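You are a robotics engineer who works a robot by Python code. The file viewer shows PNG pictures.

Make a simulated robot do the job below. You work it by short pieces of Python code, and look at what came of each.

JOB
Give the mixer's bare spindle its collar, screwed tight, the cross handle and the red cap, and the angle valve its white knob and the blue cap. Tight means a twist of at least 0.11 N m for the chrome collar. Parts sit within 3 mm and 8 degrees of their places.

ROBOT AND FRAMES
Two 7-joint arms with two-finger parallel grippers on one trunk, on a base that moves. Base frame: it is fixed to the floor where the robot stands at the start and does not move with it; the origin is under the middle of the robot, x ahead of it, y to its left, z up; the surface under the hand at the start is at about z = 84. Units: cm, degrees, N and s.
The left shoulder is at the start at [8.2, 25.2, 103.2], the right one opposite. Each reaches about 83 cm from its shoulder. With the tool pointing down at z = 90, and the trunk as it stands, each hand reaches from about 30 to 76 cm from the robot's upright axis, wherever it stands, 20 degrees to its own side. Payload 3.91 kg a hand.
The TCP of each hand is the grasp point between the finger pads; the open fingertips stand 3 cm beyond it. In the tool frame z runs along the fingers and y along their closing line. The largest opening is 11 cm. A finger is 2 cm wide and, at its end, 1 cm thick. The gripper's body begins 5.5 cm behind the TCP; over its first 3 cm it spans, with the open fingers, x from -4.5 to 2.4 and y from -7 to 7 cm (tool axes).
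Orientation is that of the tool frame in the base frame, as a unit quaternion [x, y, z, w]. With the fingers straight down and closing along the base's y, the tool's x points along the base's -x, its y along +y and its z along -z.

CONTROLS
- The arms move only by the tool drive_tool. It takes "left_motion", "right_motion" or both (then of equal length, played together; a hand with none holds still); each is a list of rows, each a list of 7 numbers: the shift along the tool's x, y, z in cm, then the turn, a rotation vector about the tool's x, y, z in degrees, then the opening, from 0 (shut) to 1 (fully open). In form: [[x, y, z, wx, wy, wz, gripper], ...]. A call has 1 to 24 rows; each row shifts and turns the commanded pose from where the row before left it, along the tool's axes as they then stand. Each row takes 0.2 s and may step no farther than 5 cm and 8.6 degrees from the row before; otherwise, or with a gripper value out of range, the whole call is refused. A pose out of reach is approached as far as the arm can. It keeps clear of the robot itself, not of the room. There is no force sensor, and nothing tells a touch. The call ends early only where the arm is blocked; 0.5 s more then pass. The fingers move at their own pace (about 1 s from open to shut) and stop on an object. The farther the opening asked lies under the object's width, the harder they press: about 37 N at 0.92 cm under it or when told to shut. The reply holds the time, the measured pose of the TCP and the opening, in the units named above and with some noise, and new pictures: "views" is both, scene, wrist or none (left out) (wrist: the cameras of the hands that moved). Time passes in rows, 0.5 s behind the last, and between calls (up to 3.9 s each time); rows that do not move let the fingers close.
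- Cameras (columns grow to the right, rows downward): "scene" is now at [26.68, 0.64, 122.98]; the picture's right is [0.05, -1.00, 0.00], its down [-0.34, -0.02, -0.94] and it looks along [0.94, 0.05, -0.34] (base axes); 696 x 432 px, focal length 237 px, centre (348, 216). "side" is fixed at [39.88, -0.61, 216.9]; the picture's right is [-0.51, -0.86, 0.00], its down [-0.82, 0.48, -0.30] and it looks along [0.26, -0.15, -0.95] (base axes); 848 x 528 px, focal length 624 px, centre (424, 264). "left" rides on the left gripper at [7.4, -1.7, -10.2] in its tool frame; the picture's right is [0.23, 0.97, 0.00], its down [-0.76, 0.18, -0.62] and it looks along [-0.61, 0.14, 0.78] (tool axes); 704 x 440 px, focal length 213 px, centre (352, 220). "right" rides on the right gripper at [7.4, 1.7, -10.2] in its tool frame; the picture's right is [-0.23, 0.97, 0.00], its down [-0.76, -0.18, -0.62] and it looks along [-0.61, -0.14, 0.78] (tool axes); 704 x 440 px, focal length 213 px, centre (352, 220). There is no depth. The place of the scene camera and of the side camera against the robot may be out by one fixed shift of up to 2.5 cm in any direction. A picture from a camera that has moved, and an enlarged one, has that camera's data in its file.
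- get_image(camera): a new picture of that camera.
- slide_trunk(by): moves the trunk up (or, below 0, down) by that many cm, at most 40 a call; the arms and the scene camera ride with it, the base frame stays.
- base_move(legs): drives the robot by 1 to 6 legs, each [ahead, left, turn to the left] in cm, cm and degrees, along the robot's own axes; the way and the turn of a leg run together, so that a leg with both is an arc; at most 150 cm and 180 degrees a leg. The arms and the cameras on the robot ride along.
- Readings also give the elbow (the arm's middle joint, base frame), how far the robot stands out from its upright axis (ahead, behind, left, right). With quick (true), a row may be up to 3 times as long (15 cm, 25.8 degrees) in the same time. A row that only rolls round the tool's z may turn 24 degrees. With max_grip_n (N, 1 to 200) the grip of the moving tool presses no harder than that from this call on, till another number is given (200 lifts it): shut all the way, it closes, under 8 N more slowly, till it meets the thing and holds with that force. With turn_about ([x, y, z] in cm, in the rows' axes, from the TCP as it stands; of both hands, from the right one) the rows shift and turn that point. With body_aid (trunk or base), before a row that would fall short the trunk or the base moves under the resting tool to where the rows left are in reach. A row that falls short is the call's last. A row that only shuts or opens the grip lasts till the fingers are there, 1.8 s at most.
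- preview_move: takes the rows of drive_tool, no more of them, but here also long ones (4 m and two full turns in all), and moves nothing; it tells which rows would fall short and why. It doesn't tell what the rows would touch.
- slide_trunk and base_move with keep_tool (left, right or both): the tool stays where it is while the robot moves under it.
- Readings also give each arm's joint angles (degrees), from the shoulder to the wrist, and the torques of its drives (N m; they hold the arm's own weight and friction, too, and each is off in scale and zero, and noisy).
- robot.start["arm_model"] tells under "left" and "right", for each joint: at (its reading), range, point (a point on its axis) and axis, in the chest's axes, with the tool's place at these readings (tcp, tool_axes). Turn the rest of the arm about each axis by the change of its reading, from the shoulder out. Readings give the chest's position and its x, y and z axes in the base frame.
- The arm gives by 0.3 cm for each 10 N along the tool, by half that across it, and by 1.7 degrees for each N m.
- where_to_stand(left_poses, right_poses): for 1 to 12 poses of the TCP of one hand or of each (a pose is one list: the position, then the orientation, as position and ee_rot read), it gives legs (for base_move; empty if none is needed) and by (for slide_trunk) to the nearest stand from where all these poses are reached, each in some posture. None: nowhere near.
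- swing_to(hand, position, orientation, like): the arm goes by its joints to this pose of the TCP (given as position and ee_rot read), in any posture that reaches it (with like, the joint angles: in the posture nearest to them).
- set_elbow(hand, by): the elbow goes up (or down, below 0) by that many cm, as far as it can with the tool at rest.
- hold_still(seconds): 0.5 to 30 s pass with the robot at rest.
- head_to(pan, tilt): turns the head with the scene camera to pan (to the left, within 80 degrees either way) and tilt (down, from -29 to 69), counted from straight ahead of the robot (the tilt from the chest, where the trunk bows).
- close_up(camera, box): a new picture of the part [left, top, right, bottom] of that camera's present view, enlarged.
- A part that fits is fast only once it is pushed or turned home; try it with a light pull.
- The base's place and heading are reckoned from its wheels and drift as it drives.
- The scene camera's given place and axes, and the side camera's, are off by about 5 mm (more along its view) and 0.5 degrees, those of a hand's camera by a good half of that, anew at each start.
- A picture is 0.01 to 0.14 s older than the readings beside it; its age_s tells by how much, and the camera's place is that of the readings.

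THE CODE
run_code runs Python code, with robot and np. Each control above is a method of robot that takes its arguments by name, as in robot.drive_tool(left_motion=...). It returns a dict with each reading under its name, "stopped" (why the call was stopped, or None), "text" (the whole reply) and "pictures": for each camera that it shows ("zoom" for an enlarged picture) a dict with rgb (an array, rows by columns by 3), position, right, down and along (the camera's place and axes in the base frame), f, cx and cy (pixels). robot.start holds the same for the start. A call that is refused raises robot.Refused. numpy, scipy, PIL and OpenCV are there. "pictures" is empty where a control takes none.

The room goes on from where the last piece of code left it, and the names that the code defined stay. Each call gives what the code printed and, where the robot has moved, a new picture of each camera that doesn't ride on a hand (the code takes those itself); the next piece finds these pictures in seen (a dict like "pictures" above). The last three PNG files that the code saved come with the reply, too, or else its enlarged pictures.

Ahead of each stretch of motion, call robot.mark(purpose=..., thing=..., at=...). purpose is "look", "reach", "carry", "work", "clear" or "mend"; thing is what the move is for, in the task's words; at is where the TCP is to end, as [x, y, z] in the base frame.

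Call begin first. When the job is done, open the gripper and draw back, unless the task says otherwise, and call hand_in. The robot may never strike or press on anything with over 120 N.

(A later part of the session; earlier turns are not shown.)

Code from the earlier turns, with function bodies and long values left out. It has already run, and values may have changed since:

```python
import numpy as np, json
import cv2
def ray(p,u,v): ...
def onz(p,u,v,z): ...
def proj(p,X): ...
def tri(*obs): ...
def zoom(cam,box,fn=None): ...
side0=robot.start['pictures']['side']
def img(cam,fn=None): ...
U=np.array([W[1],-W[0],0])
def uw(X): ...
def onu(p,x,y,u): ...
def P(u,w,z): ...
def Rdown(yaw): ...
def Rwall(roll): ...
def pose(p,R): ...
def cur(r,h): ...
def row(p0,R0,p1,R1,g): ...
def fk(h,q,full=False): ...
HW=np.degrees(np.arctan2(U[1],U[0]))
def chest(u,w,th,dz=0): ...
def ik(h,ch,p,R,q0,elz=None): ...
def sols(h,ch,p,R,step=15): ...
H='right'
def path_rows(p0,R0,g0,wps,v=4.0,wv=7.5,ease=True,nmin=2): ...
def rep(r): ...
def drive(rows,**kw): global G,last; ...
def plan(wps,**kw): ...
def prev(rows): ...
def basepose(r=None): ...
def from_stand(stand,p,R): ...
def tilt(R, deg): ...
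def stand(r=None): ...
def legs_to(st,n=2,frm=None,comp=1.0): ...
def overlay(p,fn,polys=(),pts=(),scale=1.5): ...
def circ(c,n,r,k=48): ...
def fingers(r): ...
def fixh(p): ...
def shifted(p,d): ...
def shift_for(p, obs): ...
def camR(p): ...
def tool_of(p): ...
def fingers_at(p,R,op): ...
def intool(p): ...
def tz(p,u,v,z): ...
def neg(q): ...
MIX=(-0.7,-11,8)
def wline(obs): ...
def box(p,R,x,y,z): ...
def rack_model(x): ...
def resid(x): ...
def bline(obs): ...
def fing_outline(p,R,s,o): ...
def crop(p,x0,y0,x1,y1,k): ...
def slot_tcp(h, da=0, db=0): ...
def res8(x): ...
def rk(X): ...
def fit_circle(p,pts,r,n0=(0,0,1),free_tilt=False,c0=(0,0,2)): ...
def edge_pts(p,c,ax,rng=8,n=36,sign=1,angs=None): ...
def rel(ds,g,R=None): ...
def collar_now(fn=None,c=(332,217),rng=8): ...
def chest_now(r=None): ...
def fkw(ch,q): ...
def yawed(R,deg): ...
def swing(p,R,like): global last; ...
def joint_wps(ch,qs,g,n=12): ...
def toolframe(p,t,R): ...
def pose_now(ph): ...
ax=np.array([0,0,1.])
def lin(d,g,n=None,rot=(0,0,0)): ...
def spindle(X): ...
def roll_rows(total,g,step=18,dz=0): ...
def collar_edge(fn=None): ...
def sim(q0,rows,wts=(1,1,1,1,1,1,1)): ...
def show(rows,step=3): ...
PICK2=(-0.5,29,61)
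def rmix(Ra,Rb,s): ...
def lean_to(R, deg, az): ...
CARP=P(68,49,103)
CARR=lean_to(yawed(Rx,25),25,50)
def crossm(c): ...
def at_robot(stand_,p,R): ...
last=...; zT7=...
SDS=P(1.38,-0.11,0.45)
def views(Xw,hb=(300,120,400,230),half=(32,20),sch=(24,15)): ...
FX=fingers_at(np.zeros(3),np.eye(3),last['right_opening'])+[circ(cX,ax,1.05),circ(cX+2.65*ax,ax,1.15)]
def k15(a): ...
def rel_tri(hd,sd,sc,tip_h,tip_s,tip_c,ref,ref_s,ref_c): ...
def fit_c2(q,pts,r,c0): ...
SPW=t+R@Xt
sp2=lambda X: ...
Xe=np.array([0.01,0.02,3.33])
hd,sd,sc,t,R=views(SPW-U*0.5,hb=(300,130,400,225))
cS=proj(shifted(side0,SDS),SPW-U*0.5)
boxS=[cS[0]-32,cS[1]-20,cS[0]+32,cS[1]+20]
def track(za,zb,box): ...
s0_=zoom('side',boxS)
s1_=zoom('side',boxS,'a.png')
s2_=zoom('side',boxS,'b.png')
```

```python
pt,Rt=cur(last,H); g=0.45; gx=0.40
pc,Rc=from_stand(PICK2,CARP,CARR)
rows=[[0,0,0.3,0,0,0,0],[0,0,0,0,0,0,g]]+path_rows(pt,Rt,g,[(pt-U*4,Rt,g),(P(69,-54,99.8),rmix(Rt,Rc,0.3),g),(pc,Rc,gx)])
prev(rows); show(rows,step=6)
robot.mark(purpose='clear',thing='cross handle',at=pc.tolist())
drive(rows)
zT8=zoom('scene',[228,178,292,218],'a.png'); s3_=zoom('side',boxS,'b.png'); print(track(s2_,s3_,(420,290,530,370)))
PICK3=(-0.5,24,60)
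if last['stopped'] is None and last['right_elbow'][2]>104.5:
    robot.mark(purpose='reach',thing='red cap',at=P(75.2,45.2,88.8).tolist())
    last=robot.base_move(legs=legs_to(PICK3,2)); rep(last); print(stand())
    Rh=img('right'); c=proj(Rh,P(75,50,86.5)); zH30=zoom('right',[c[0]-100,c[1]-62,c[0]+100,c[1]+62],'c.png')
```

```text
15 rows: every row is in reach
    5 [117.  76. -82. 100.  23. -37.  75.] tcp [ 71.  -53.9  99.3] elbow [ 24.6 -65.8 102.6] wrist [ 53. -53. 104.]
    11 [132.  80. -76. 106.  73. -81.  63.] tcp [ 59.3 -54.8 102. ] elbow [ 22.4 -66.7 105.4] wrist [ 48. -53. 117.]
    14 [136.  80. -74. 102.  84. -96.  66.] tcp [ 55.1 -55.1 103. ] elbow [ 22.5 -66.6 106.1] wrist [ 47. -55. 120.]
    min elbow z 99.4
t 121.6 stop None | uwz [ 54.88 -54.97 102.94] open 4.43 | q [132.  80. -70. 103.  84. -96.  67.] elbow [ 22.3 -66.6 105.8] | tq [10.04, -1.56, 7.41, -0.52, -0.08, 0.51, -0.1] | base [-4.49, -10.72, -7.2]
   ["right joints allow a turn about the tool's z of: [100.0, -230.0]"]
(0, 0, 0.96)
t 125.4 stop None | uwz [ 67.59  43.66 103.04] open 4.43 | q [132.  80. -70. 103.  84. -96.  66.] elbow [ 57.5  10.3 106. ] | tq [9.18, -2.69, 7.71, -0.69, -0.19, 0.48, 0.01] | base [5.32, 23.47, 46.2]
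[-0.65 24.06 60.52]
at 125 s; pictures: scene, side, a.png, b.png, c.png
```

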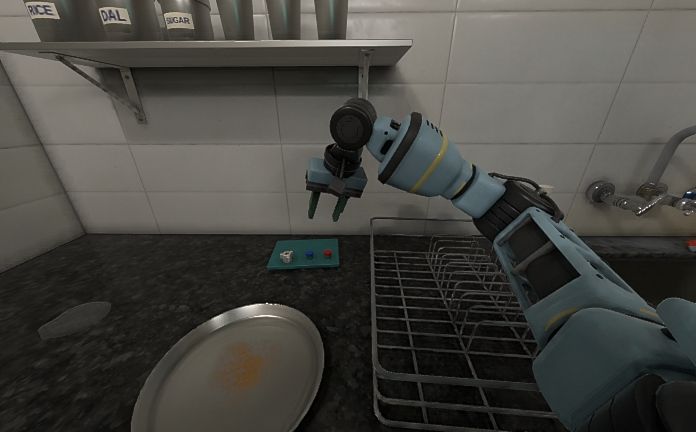

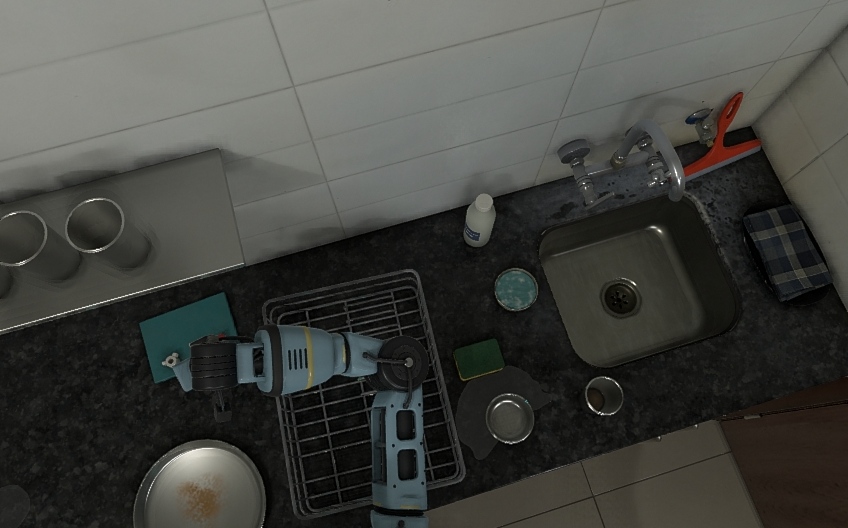

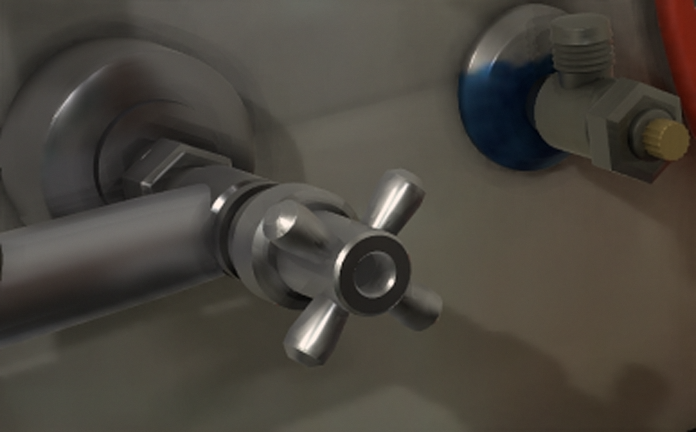

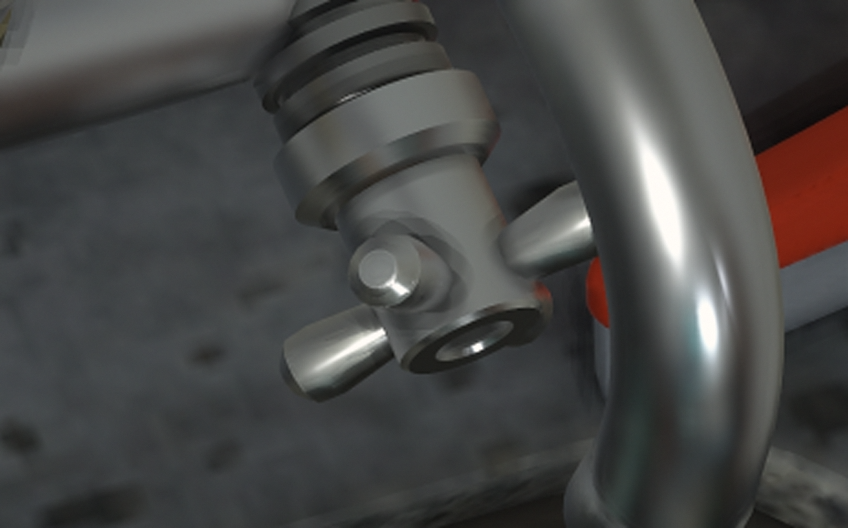

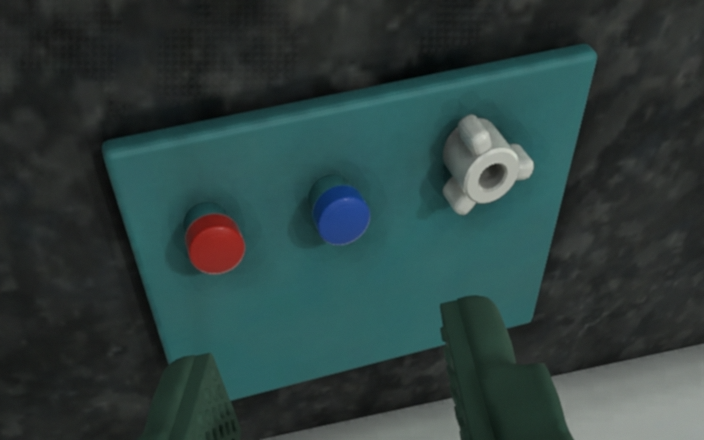

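```python
Xr=onz(fixh(zH30),216,250,86.85); print(uw(Xr))
pt,Rt=cur(last,H); Rr_=Rdown(HW+12); ph=Xr+[0,0,5.3]; g=0.35
rows=plan([(ph-U*1.5+[0,0,4.5],rmix(Rt,Rr_,0.85),0.37),(ph,Rr_,g)])
prev(rows+[[0,0,3.3,0,0,0,g]]); show(rows+[[0,0,3.3,0,0,0,g]],step=4)
drive(rows)
zH31=zoom('right',(300,135,400,215))
def capm(c): c=np.array(c,float); return [circ(c,ax,1.0),circ(c+0.2*ax,ax,1.17),circ(c+1.05*ax,ax,1.17)]
overlay(intool(zH31),'a.png',fingers_at(np.zeros(3),np.eye(3),last['right_opening'])+capm([0,0,5.3]))
sc0=img('scene'); c=proj(shifted(sc0,P(0.5,-1.2,0.7)),Xr+[0,0,1.2]); zP8=zoom('scene',[c[0]-24,c[1]-15,c[0]+24,c[1]+15]); overlay(zP8,'b.png')
```

```text
[75.24 44.75 86.85]
8 rows: every row is in reach
    3 [ 130.   69.  -75.   78.   85. -104.   56.] tcp [72.9 44.7 97.8] elbow [ 58.4  17.1 105.9] wrist [ 71.  43. 117.]
    7 [122.  66. -78.  68.  86. -98.  51.] tcp [75.2 44.7 88.8] elbow [ 58.6  19.1 103.5] wrist [ 75.  45. 108.]
    min elbow z 103.5
t 127.6 stop None | uwz [75.17 44.48 92.2 ] open 3.87 | q [ 123.   65.  -75.   67.   84. -103.   50.] elbow [ 58.4  19.4 104.2] | tq [14.42, 0.26, 6.95, 1.02, 0.04, 0.2, -0.04] | base [5.32, 23.5, 46.2]
   ["right joints allow a turn about the tool's z of: [120.0, -220.0]"]
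at 128 s; pictures: scene, side, a.png, b.png
```

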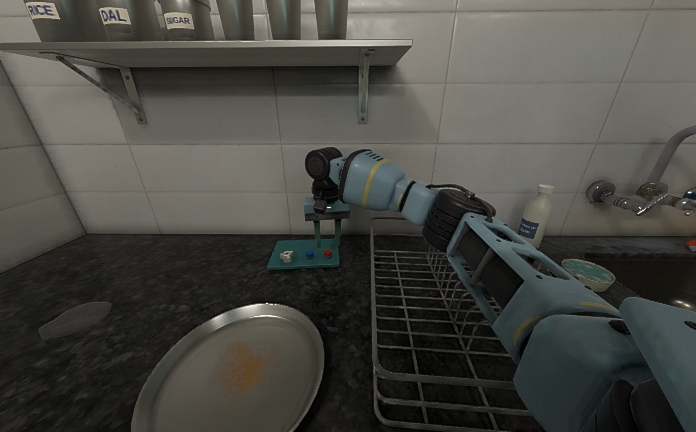

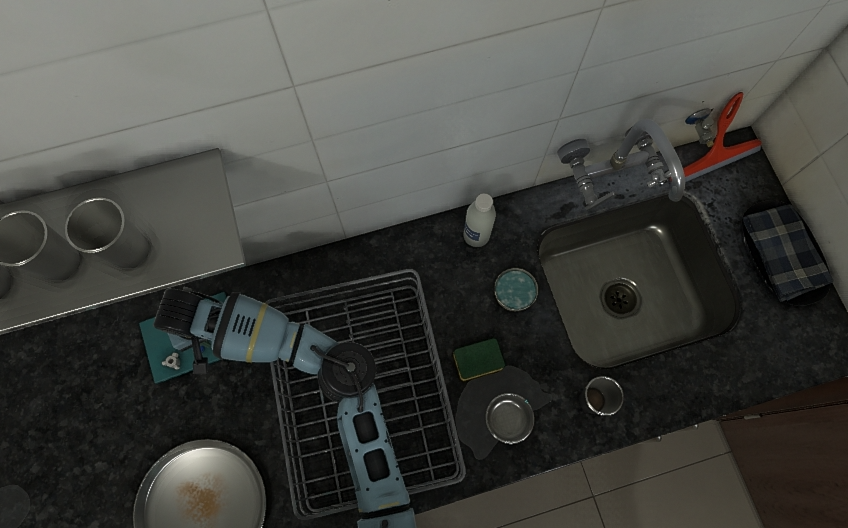

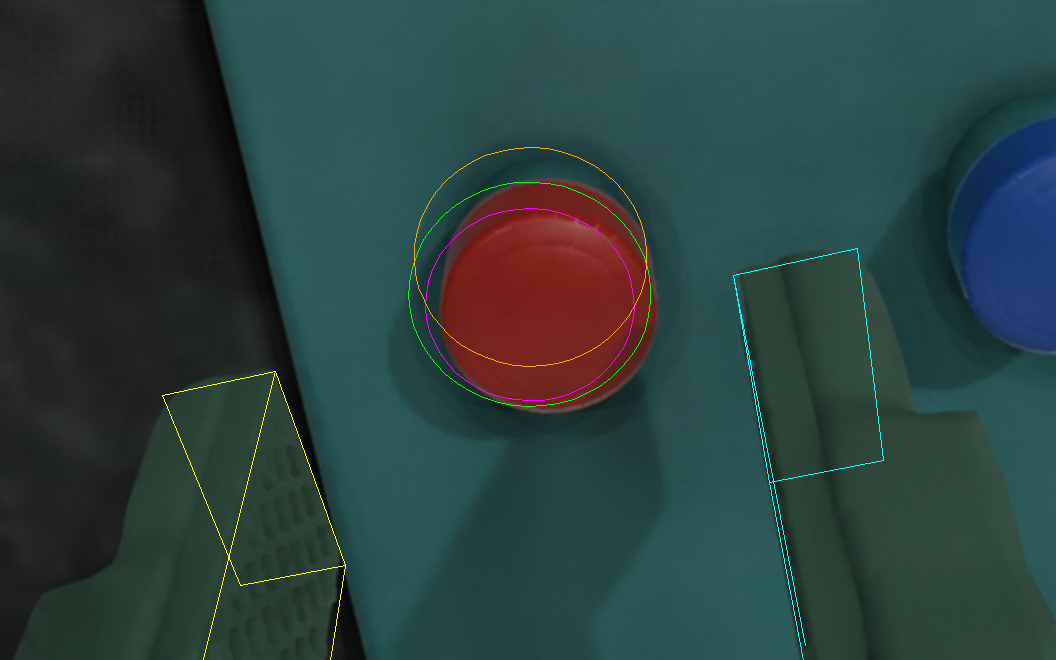

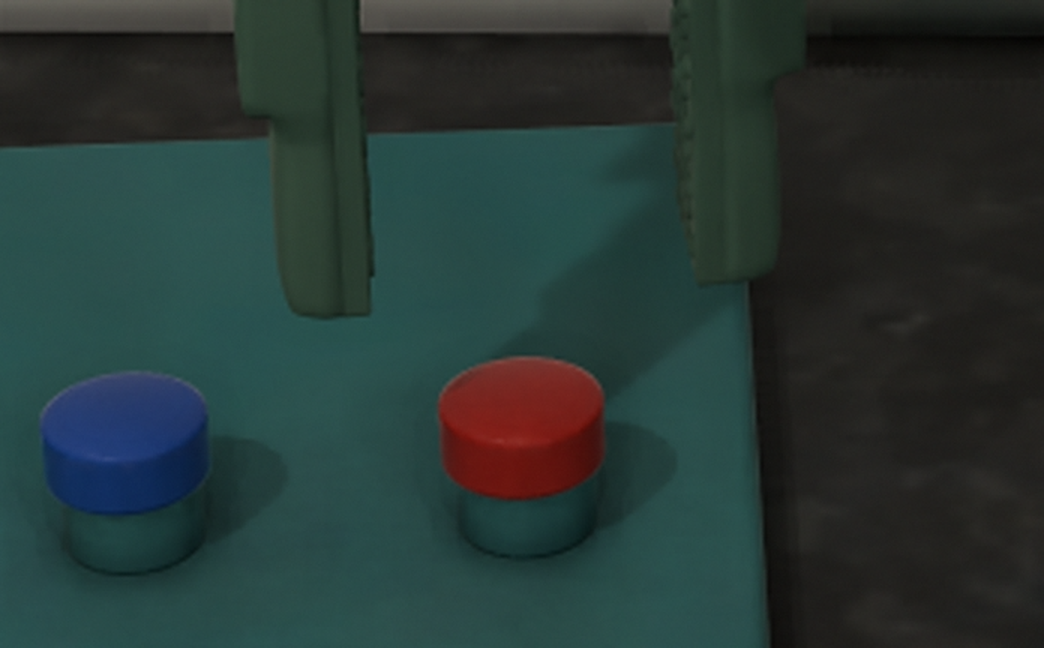

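```python
t,R=pose_now(zH31); o=last['right_opening']/2
sc=toolframe(zP8,t,R); sc=shifted(sc,shift_for(sc,[(np.array([0.95,o,3]),k15((370,314))),(np.array([0.95,-o,3]),k15((699,284)))])); hd=intool(zH31)
Xc_,e=tri((hd,*k15((549,312))),(sc,*k15((522,402)))); print(Xc_,e,uw(t+R@Xc_))
def capm(c): c=np.array(c,float); return [circ(c,ax,1.04),circ(c+0.8*ax,ax,1.04),circ(c+1.72*ax,ax,0.88)]
overlay(hd,'a.png',capm(Xc_)); overlay(sc,'b.png',capm(Xc_)+fingers_at(np.zeros(3),np.eye(3),2*o))
```

```text
[0.   0.18 5.13] [0.01, 0.01] [75.18 44.68 87.01]
at 128 s; pictures: a.png, b.png
```

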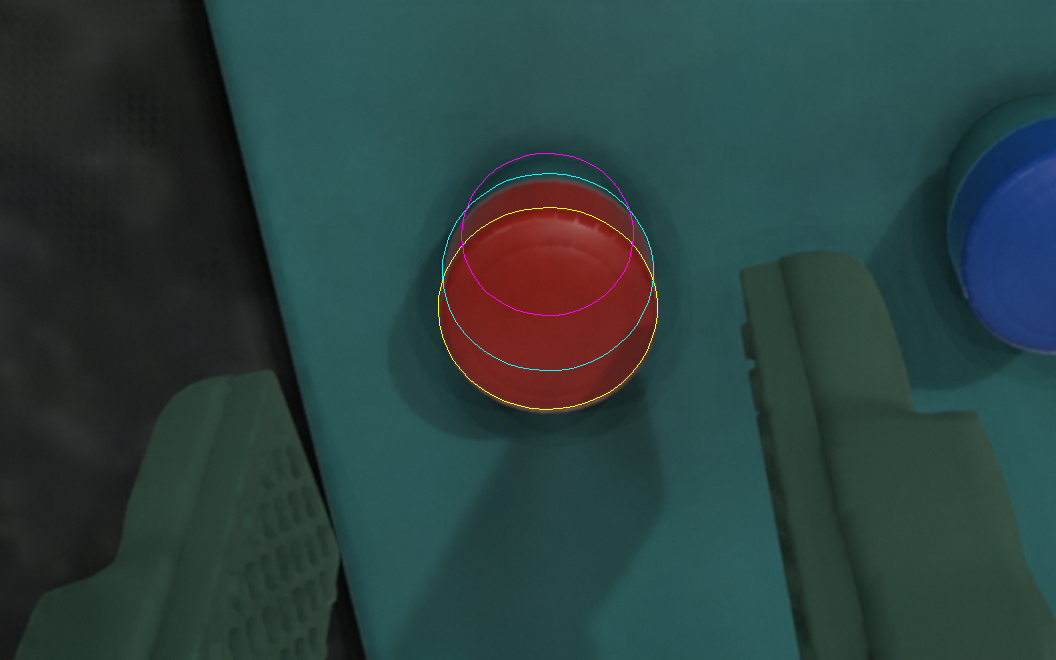

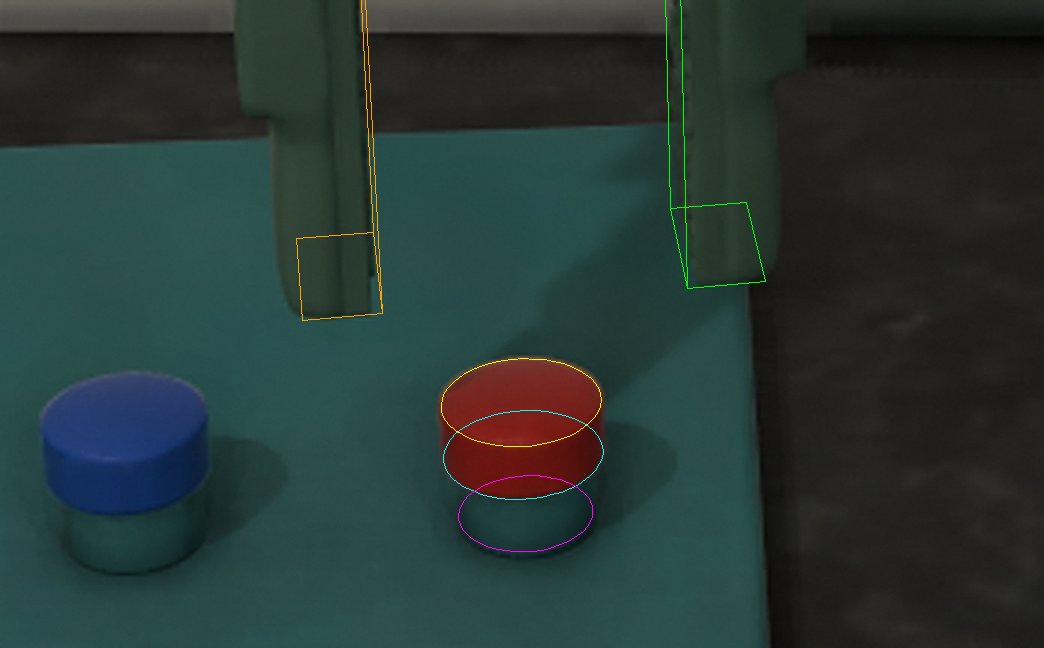

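```python
drive([[0,0.08,0.5,0,0,0,g],[0,0.08,1.0,0,0,0,g],[0,0.02,0.9,0,0,0,g],[0,0,0.45,0,0,0,g]])
zH32=zoom('right',(300,150,400,230)); t,R=pose_now(zH32)
overlay(intool(zH32),'a.png',capm([0,0,2.28]))
zP9=zoom('scene',[c[0]-24,c[1]-15,c[0]+24,c[1]+15]); overlay(zP9,'b.png')
```

```text
t 128.9 stop None | uwz [75.1  44.66 89.15] open 3.87 | q [120.  65. -77.  68.  85. -99.  51.] elbow [ 58.3  18.9 103.8] | tq [14.29, 1.03, 6.8, 0.91, 0.06, 0.13, -0.02] | base [5.32, 23.5, 46.2]
   ["right joints allow a turn about the tool's z of: [120.0, -220.0]"]
at 129 s; pictures: scene, side, a.png, b.png
```

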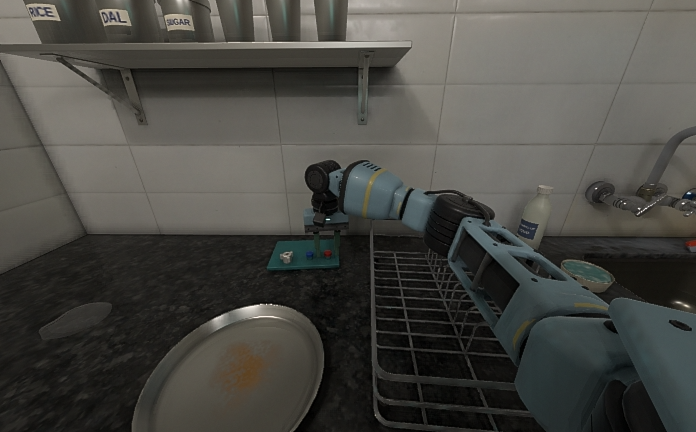

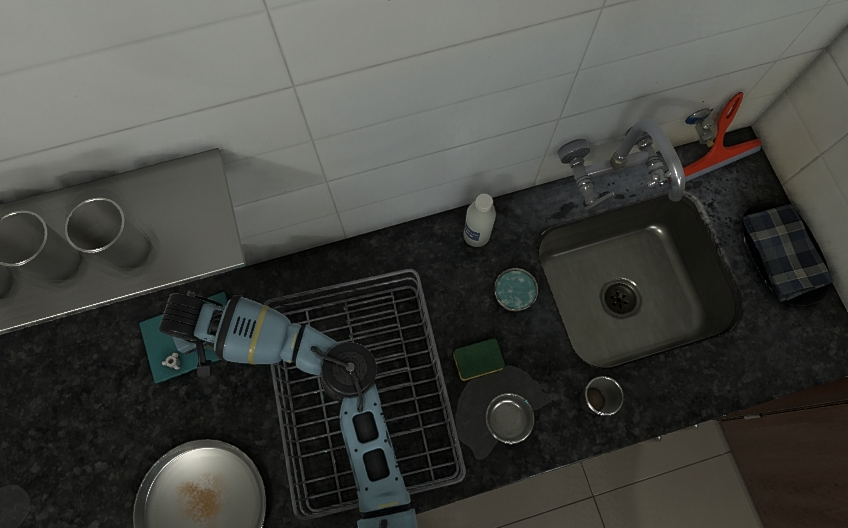

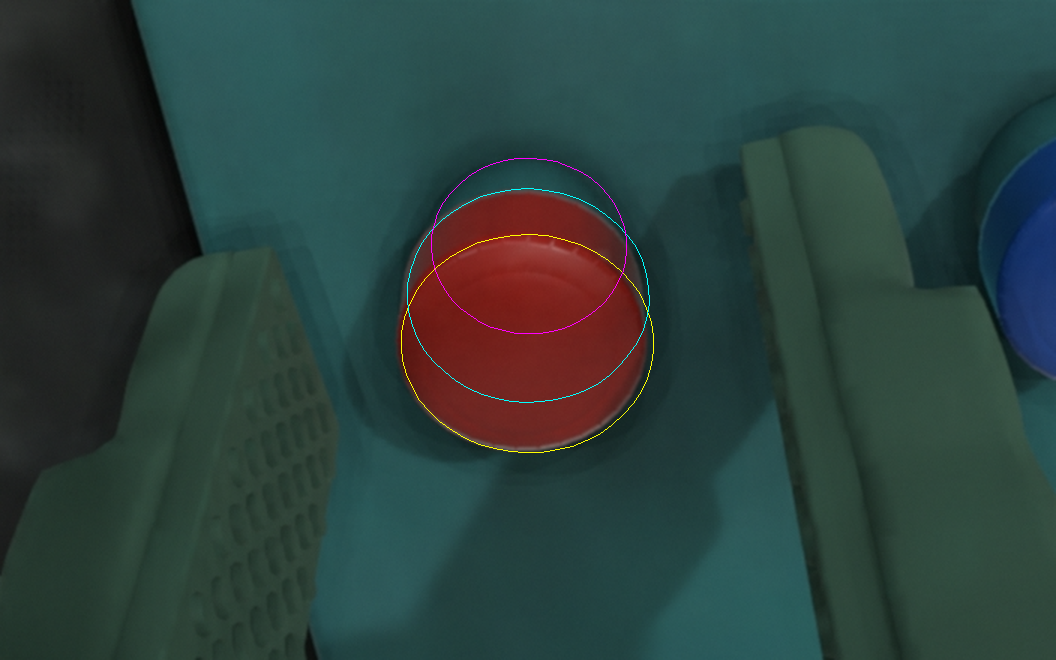

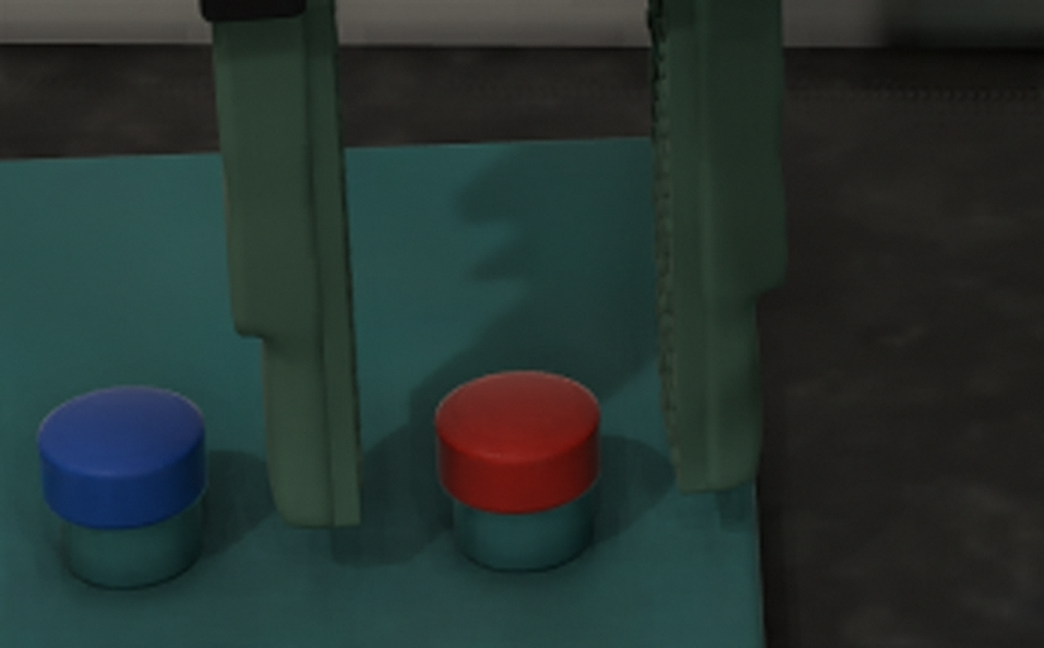

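```python
drive([[0,0,0,0,0,0,0]])
zH33=zoom('right',(300,150,400,230)); overlay(intool(zH33),'a.png',capm([0,0,2.28])[:2])
robot.mark(purpose='carry',thing='red cap',at=P(78,-53.7,98.6).tolist())
if 1.7<last['right_opening']<2.3:
    drive([[0,0,-0.3,0,0,0,0],[0,0,-0.6,0,0,0,0],[0,0,-0.9,0,0,0,0],[0,0,-1.0,0,0,0,0],[0,0,-0.7,0,0,0,0]])
    zH34=zoom('right',(300,150,400,230)); overlay(intool(zH34),'b.png',capm([0,0,2.28])[:2])
    zP10=zoom('scene',[c[0]-24,c[1]-17,c[0]+24,c[1]+13]); overlay(zP10,'c.png')
```

```text
t 129.4 stop None | uwz [75.08 44.66 89.17] open 1.91 | q [120.  65. -77.  68.  85. -99.  51.] elbow [ 58.3  18.9 103.8] | tq [14.06, 0.36, 6.66, 0.48, 0.11, 0.14, -0.07] | base [5.32, 23.5, 46.2]
   ["right joints allow a turn about the tool's z of: [120.0, -220.0]"]
t 130.9 stop None | uwz [75.1  44.65 92.62] open 1.9 | q [ 124.   64.  -75.   67.   84. -104.   50.] elbow [ 58.4  19.4 104.7] | tq [13.22, -0.3, 6.57, 0.54, 0.01, 0.17, -0.05] | base [5.32, 23.5, 46.2]
   ["right joints allow a turn about the tool's z of: [120.0, -220.0]"]
at 131 s; pictures: scene, side, a.png, b.png, c.png
```

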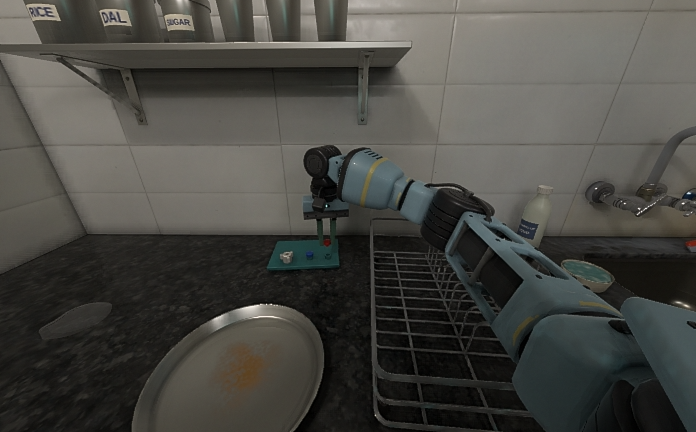

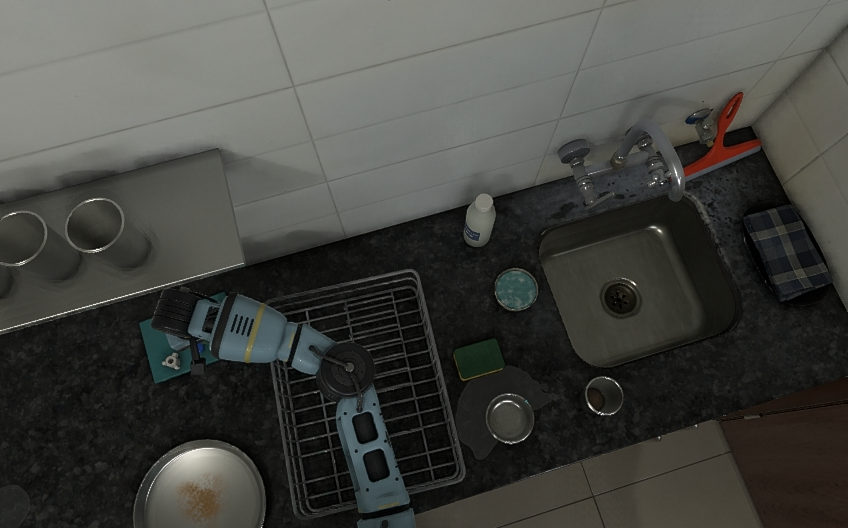

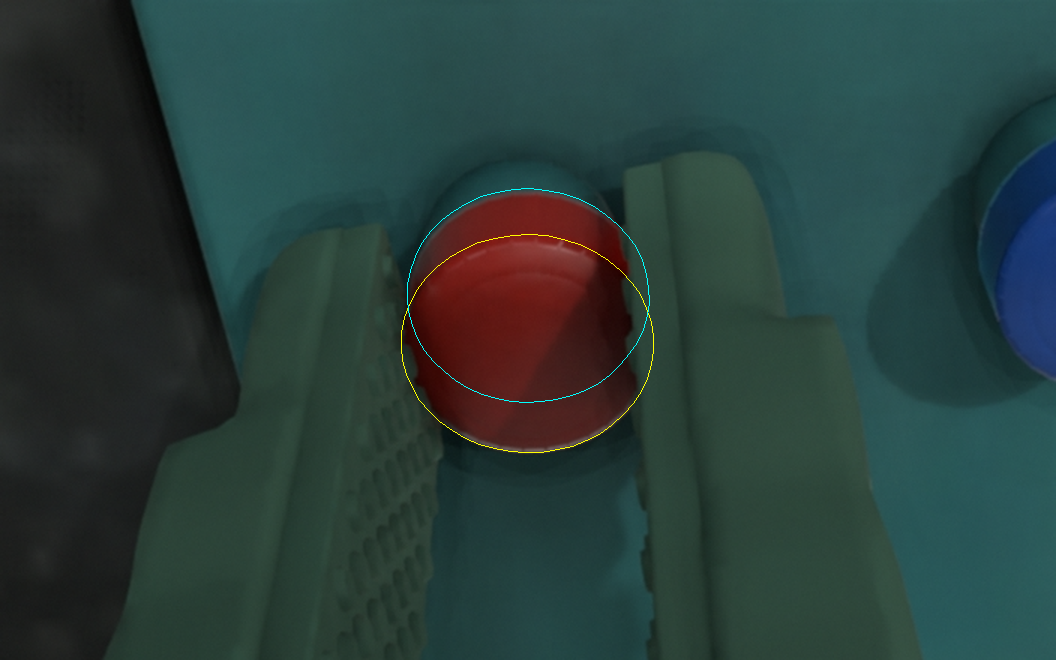

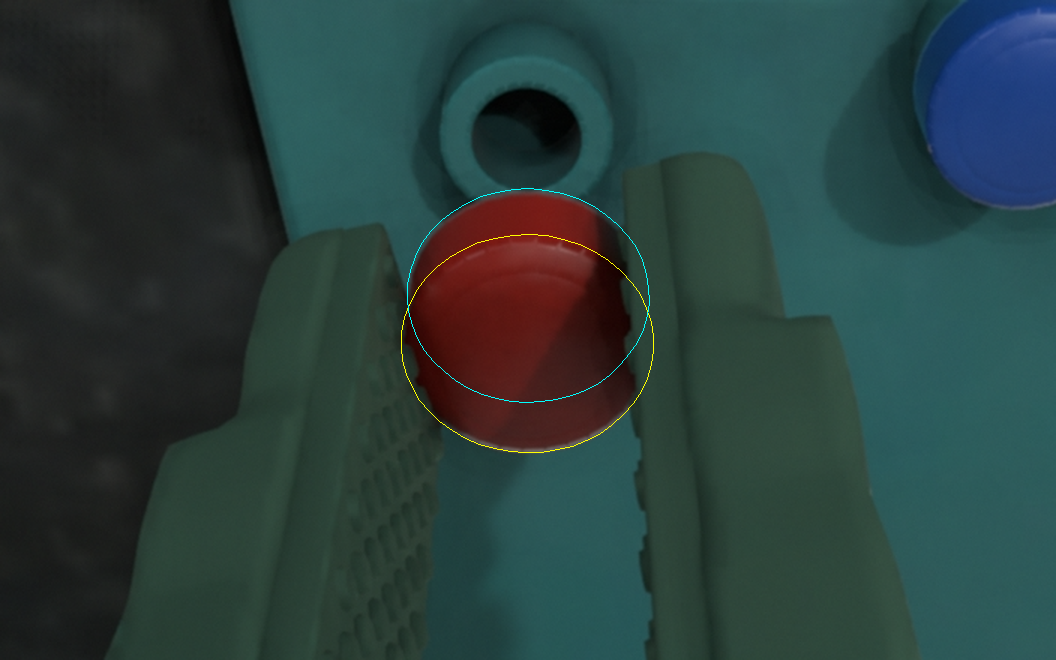

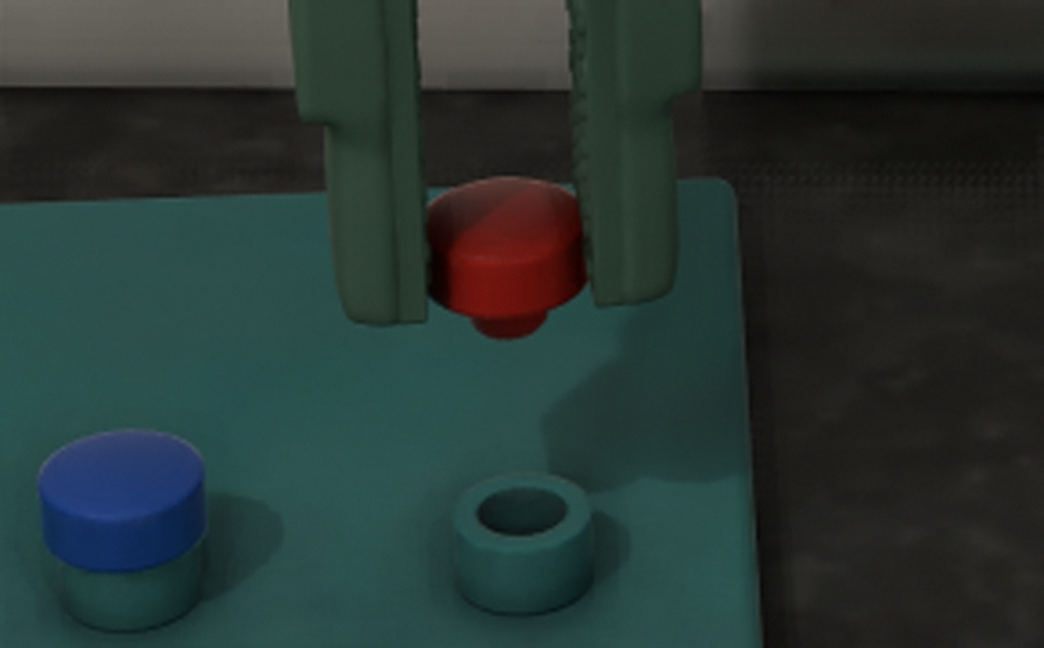

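```python
pt,Rt=cur(last,H)
pc,Rc=from_stand(PICK2,CARP,CARR)
rows=plan([(pt-U*1.5+[0,0,5],rmix(Rt,Rc,0.15),0),(pc,Rc,0)])
prev(rows)
drive(rows)
za=zoom('right',(300,150,400,230))
def redc(z,ch=0):
    a=z['rgb'].astype(float); m=(a[...,ch]>1.6*a[...,1]+5); ys,xs=np.nonzero(m[100:330,240:470]); return round(xs.mean()+240,1),round(ys.mean()+100,1),len(xs)
print(redc(zH34),redc(za))
if last['stopped'] is None and last['right_elbow'][2]>104.5 and abs(redc(za)[1]-redc(zH34)[1])<4:
    last=robot.base_move(legs=legs_to(MIX,2)); rep(last); print(stand())
    zb=zoom('right',(300,150,400,230)); overlay(intool(zb),'a.png',capm([0,0,2.28])[:2])
    zT9=zoom('scene',[215,160,335,235],'b.png')
```

```text
7 rows: every row is in reach
t 132.7 stop None | uwz [ 68.01  43.6  103.24] open 1.9 | q [131.  79. -68. 101.  84. -97.  66.] elbow [ 57.4  10.9 105.6] | tq [9.55, -2.17, 7.28, -1.07, -0.2, 0.63, -0.08] | base [5.33, 23.5, 46.2]
   ["right joints allow a turn about the tool's z of: [100.0, -230.0]"]
(np.float64(346.8), np.float64(214.5), 20479) (np.float64(348.1), np.float64(214.3), 19900)
t 136.2 stop None | uwz [ 55.31 -55.14 103.17] open 1.88 | q [131.  79. -68. 101.  84. -97.  66.] elbow [ 22.5 -66.  105.9] | tq [9.79, -2.08, 6.92, -0.79, -0.19, 0.5, -0.03] | base [-4.15, -10.7, -7.3]
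[ -1.37 -11.39   7.02]
at 136 s; pictures: scene, side, a.png, b.png
```

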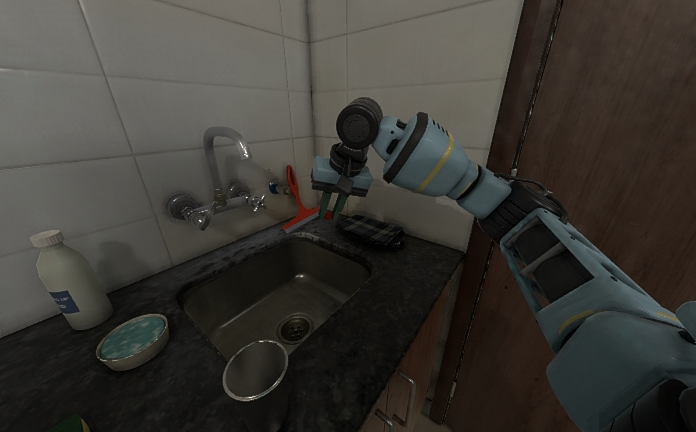

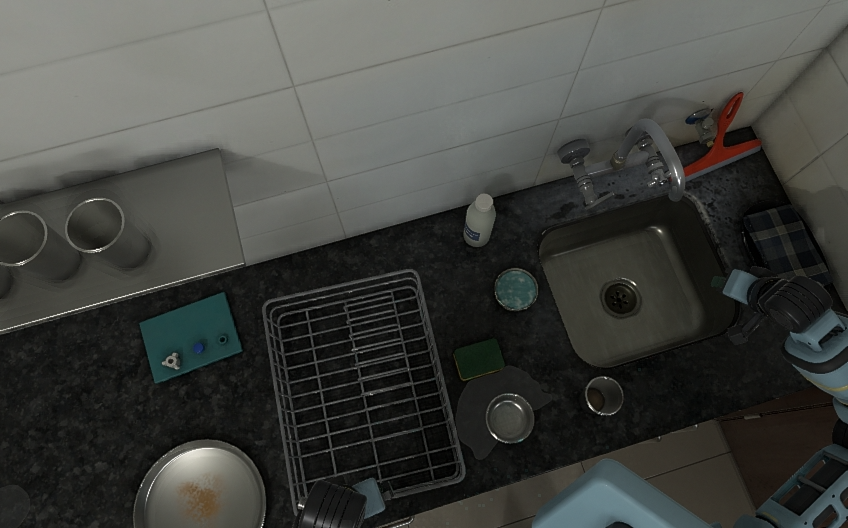

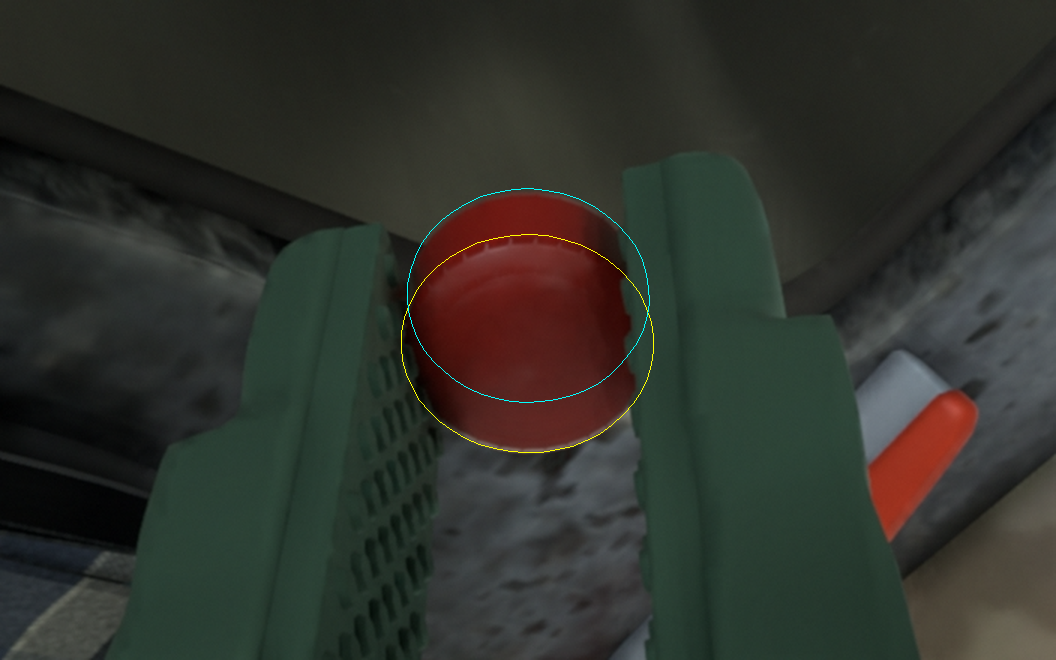

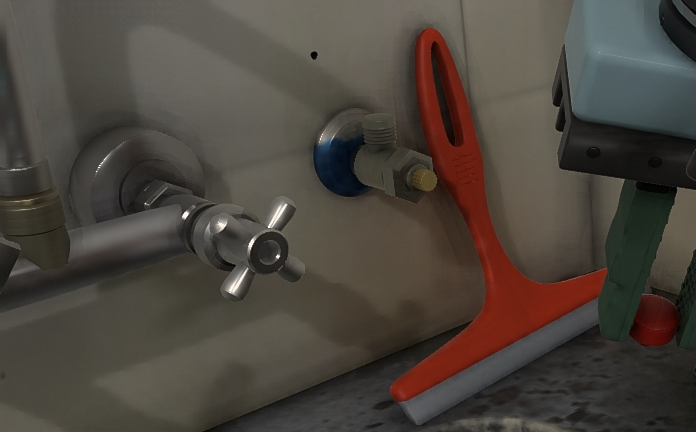

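```python
SCS2=shift_for(zT7,[(SPW,(260,243))]); print(uw(SCS2))
Xh=onu(shifted(zT9,SCS2),269,252,80.3); print(uw(Xh)); Xh[2]=98.6
pt,Rt=cur(last,H); Rp=Rwall(0); pp=Xh-U*7.4
rows=plan([(P(67,-54,99.5),rmix(Rt,Rp,0.8),0),(pp,Rp,0)])
prev(rows+[[0,0,4.5,0,0,0,0]])
drive(rows)
hd,sd,sc,t,R=views(Xh-U*2.5,hb=(305,125,395,215),half=(44,28),sch=(26,16))
Xe=R.T@(Xh-t); print(Xe)
cC=np.array([0,0.0,2.28])
FC=[circ(cC,ax,1.04),circ(cC+0.8*ax,ax,1.04),circ(cC+1.6*ax,ax,0.5)]
hub=lambda X:[circ(X,ax,0.58),circ(X,ax,1.05),[X-3*ax,X+ax*8]]
overlay(hd,'a.png',hub(Xe)+FC); overlay(sd,'b.png',hub(Xe)+FC); overlay(sc,'c.png',hub(Xe)+FC)
```

```text
[-0.16 -0.84  0.76]
[ 80.3  -53.15  98.78]
13 rows: every row is in reach
t 139.2 stop None | uwz [ 72.73 -53.08  98.55] open 1.95 | q [106.  74. -76.  96. -11. -28.  97.] elbow [ 25.4 -65.2 100.5] | tq [12.79, 5.1, 8.75, 0.67, -0.31, -0.06, -0.1] | base [-4.17, -10.74, -7.3]
   ["right joints allow a turn about the tool's z of: [320.0, -300.0]"]
[-0.04 -0.06  7.63]
at 139 s; pictures: scene, side, a.png, b.png, c.png
```

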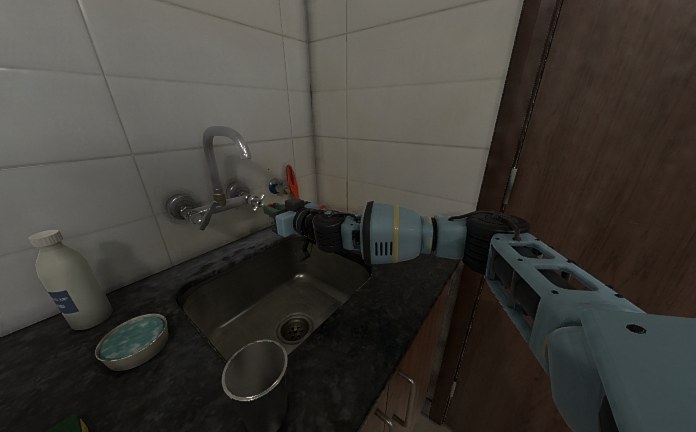

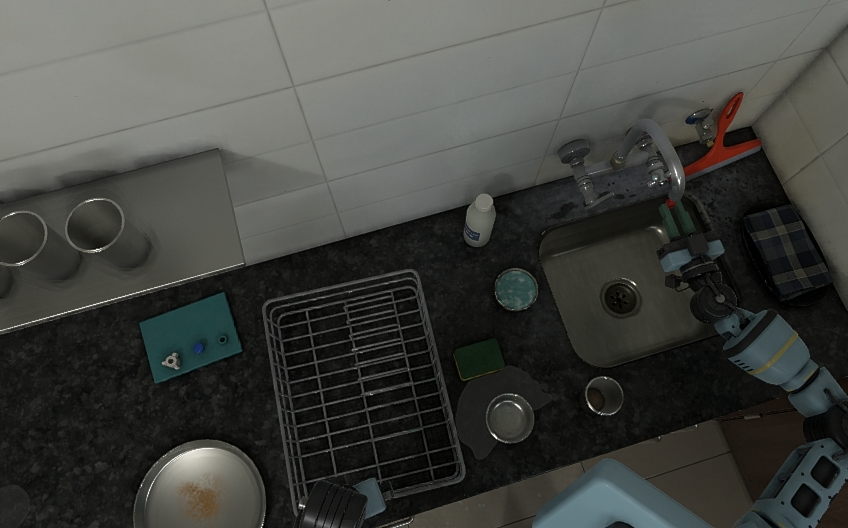

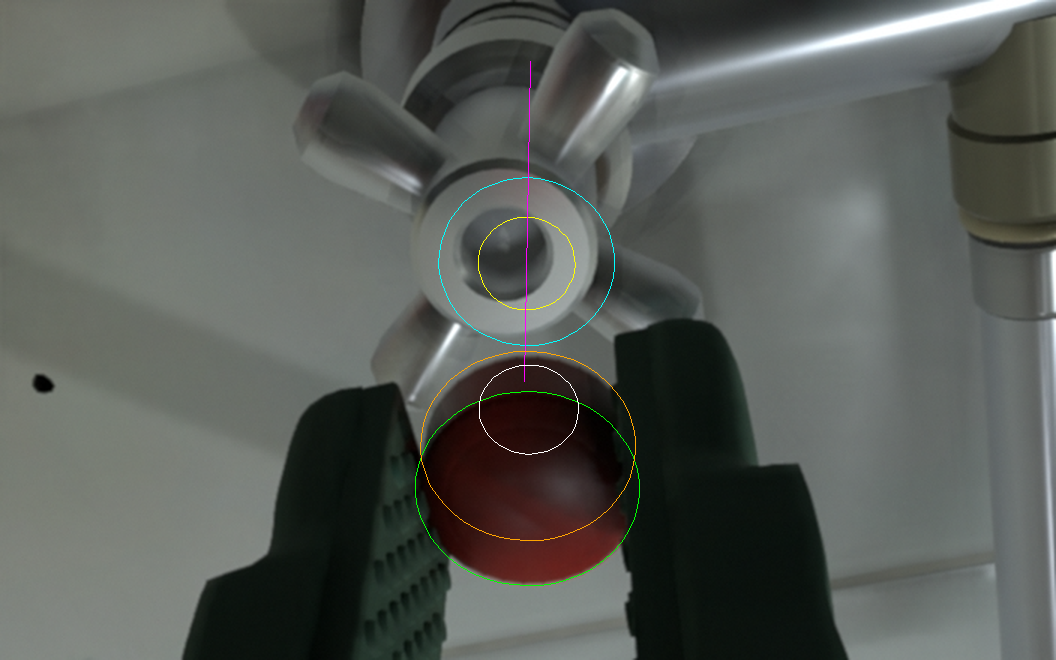

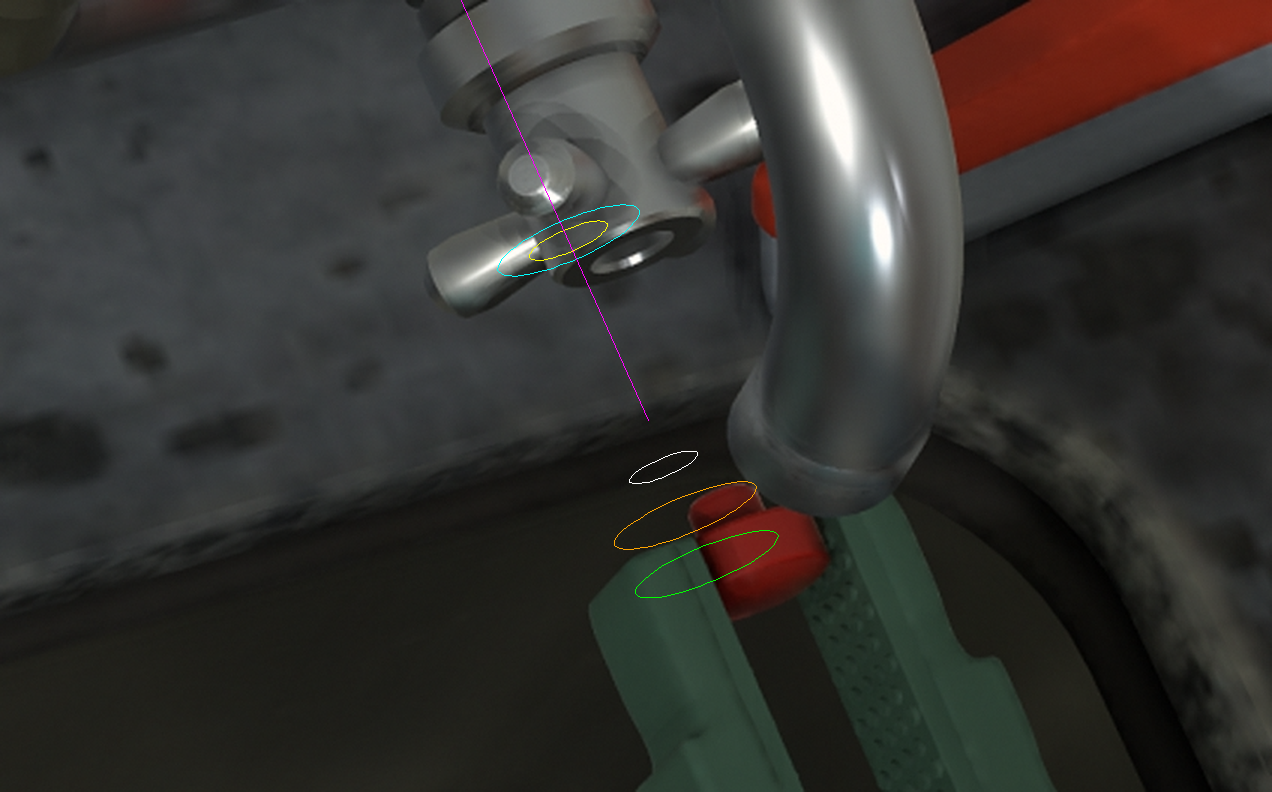

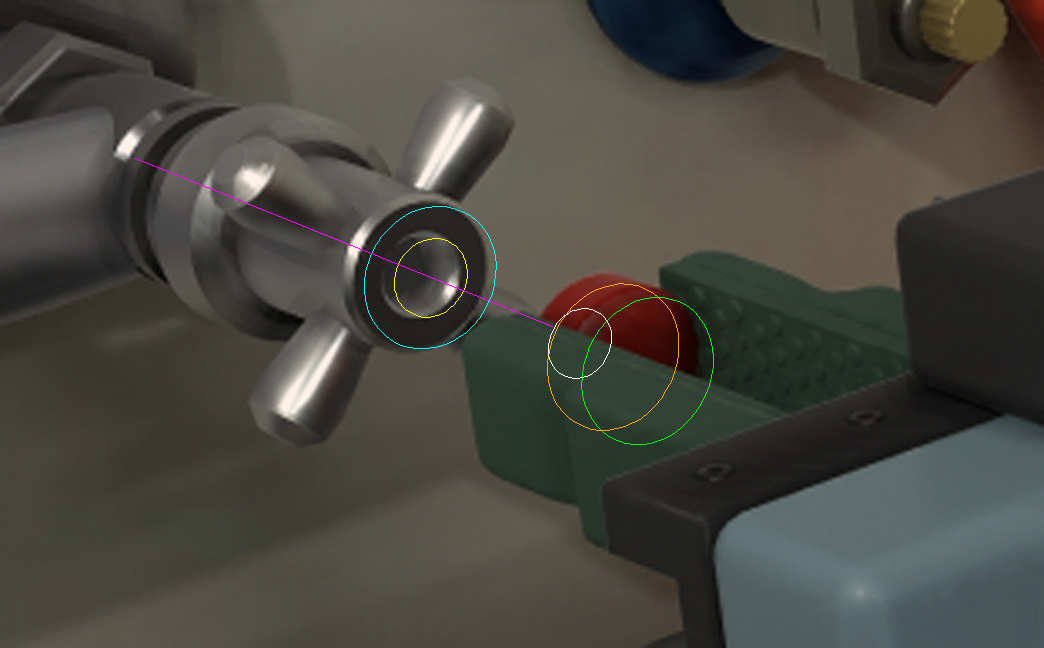

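```python
pegT=cC+1.6*ax
sd2=shifted(sd,shift_for(sd,[(pegT,k15((723,503)))])); pc_=proj(sc,cC)*1.5; sc2=shifted(sc,shift_for(sc,[(cC,k15((pc_[0]-16,pc_[1]-9)))]))
print(tri((hd,*k15((506,253))),(sd2,*k15((632,253)))), tri((hd,*k15((506,253))),(sc2,*k15((420,274)))))
Xt,e=tri((hd,*k15((506,253))),(sd2,*k15((632,253))),(sc2,*k15((420,274)))); print(Xt,e)
HUBW=t+R@Xt; print(uw(HUBW))
d=Xt-np.array([0,0.01,4.2])
drive([[d[0]*0.4,d[1]*0.4,d[2]*0.17,0,0,0,0],[d[0]*0.45,d[1]*0.45,d[2]*0.33,0,0,0,0],[d[0]*0.15,d[1]*0.15,d[2]*0.33,0,0,0,0],[0,0,d[2]*0.17,0,0,0,0]])
hd,sd,sc,t,R=views(HUBW-U*0.8+P(-0.4,-0.6,0),hb=(305,135,395,215),half=(26,17),sch=(20,13))
overlay(hd,'a.png',hub(np.array([0,0.01,4.2]))+FC[:2]); overlay(sd,'b.png',[]); overlay(sc,'c.png',[])
```

```text
(array([ 0.02, -0.31,  7.96]), [0.0, 0.0]) (array([ 0.1 , -0.26,  7.8 ]), [0.04, 0.04])
[ 0.09 -0.31  7.94] [0.06, 0.05, 0.08]
[ 80.61 -53.39  98.47]
t 141.1 stop None | uwz [ 76.65 -53.31  98.46] open 1.95 | q [106.  68. -75.  85. -10. -24.  95.] elbow [ 28.2 -63.4  99.6] | tq [13.56, 4.22, 8.87, 0.34, -0.41, -0.01, 0.0] | base [-4.17, -10.74, -7.3]
   ["right joints allow a turn about the tool's z of: [310.0, -310.0]"]
at 141 s; pictures: scene, side, a.png, b.png, c.png
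```

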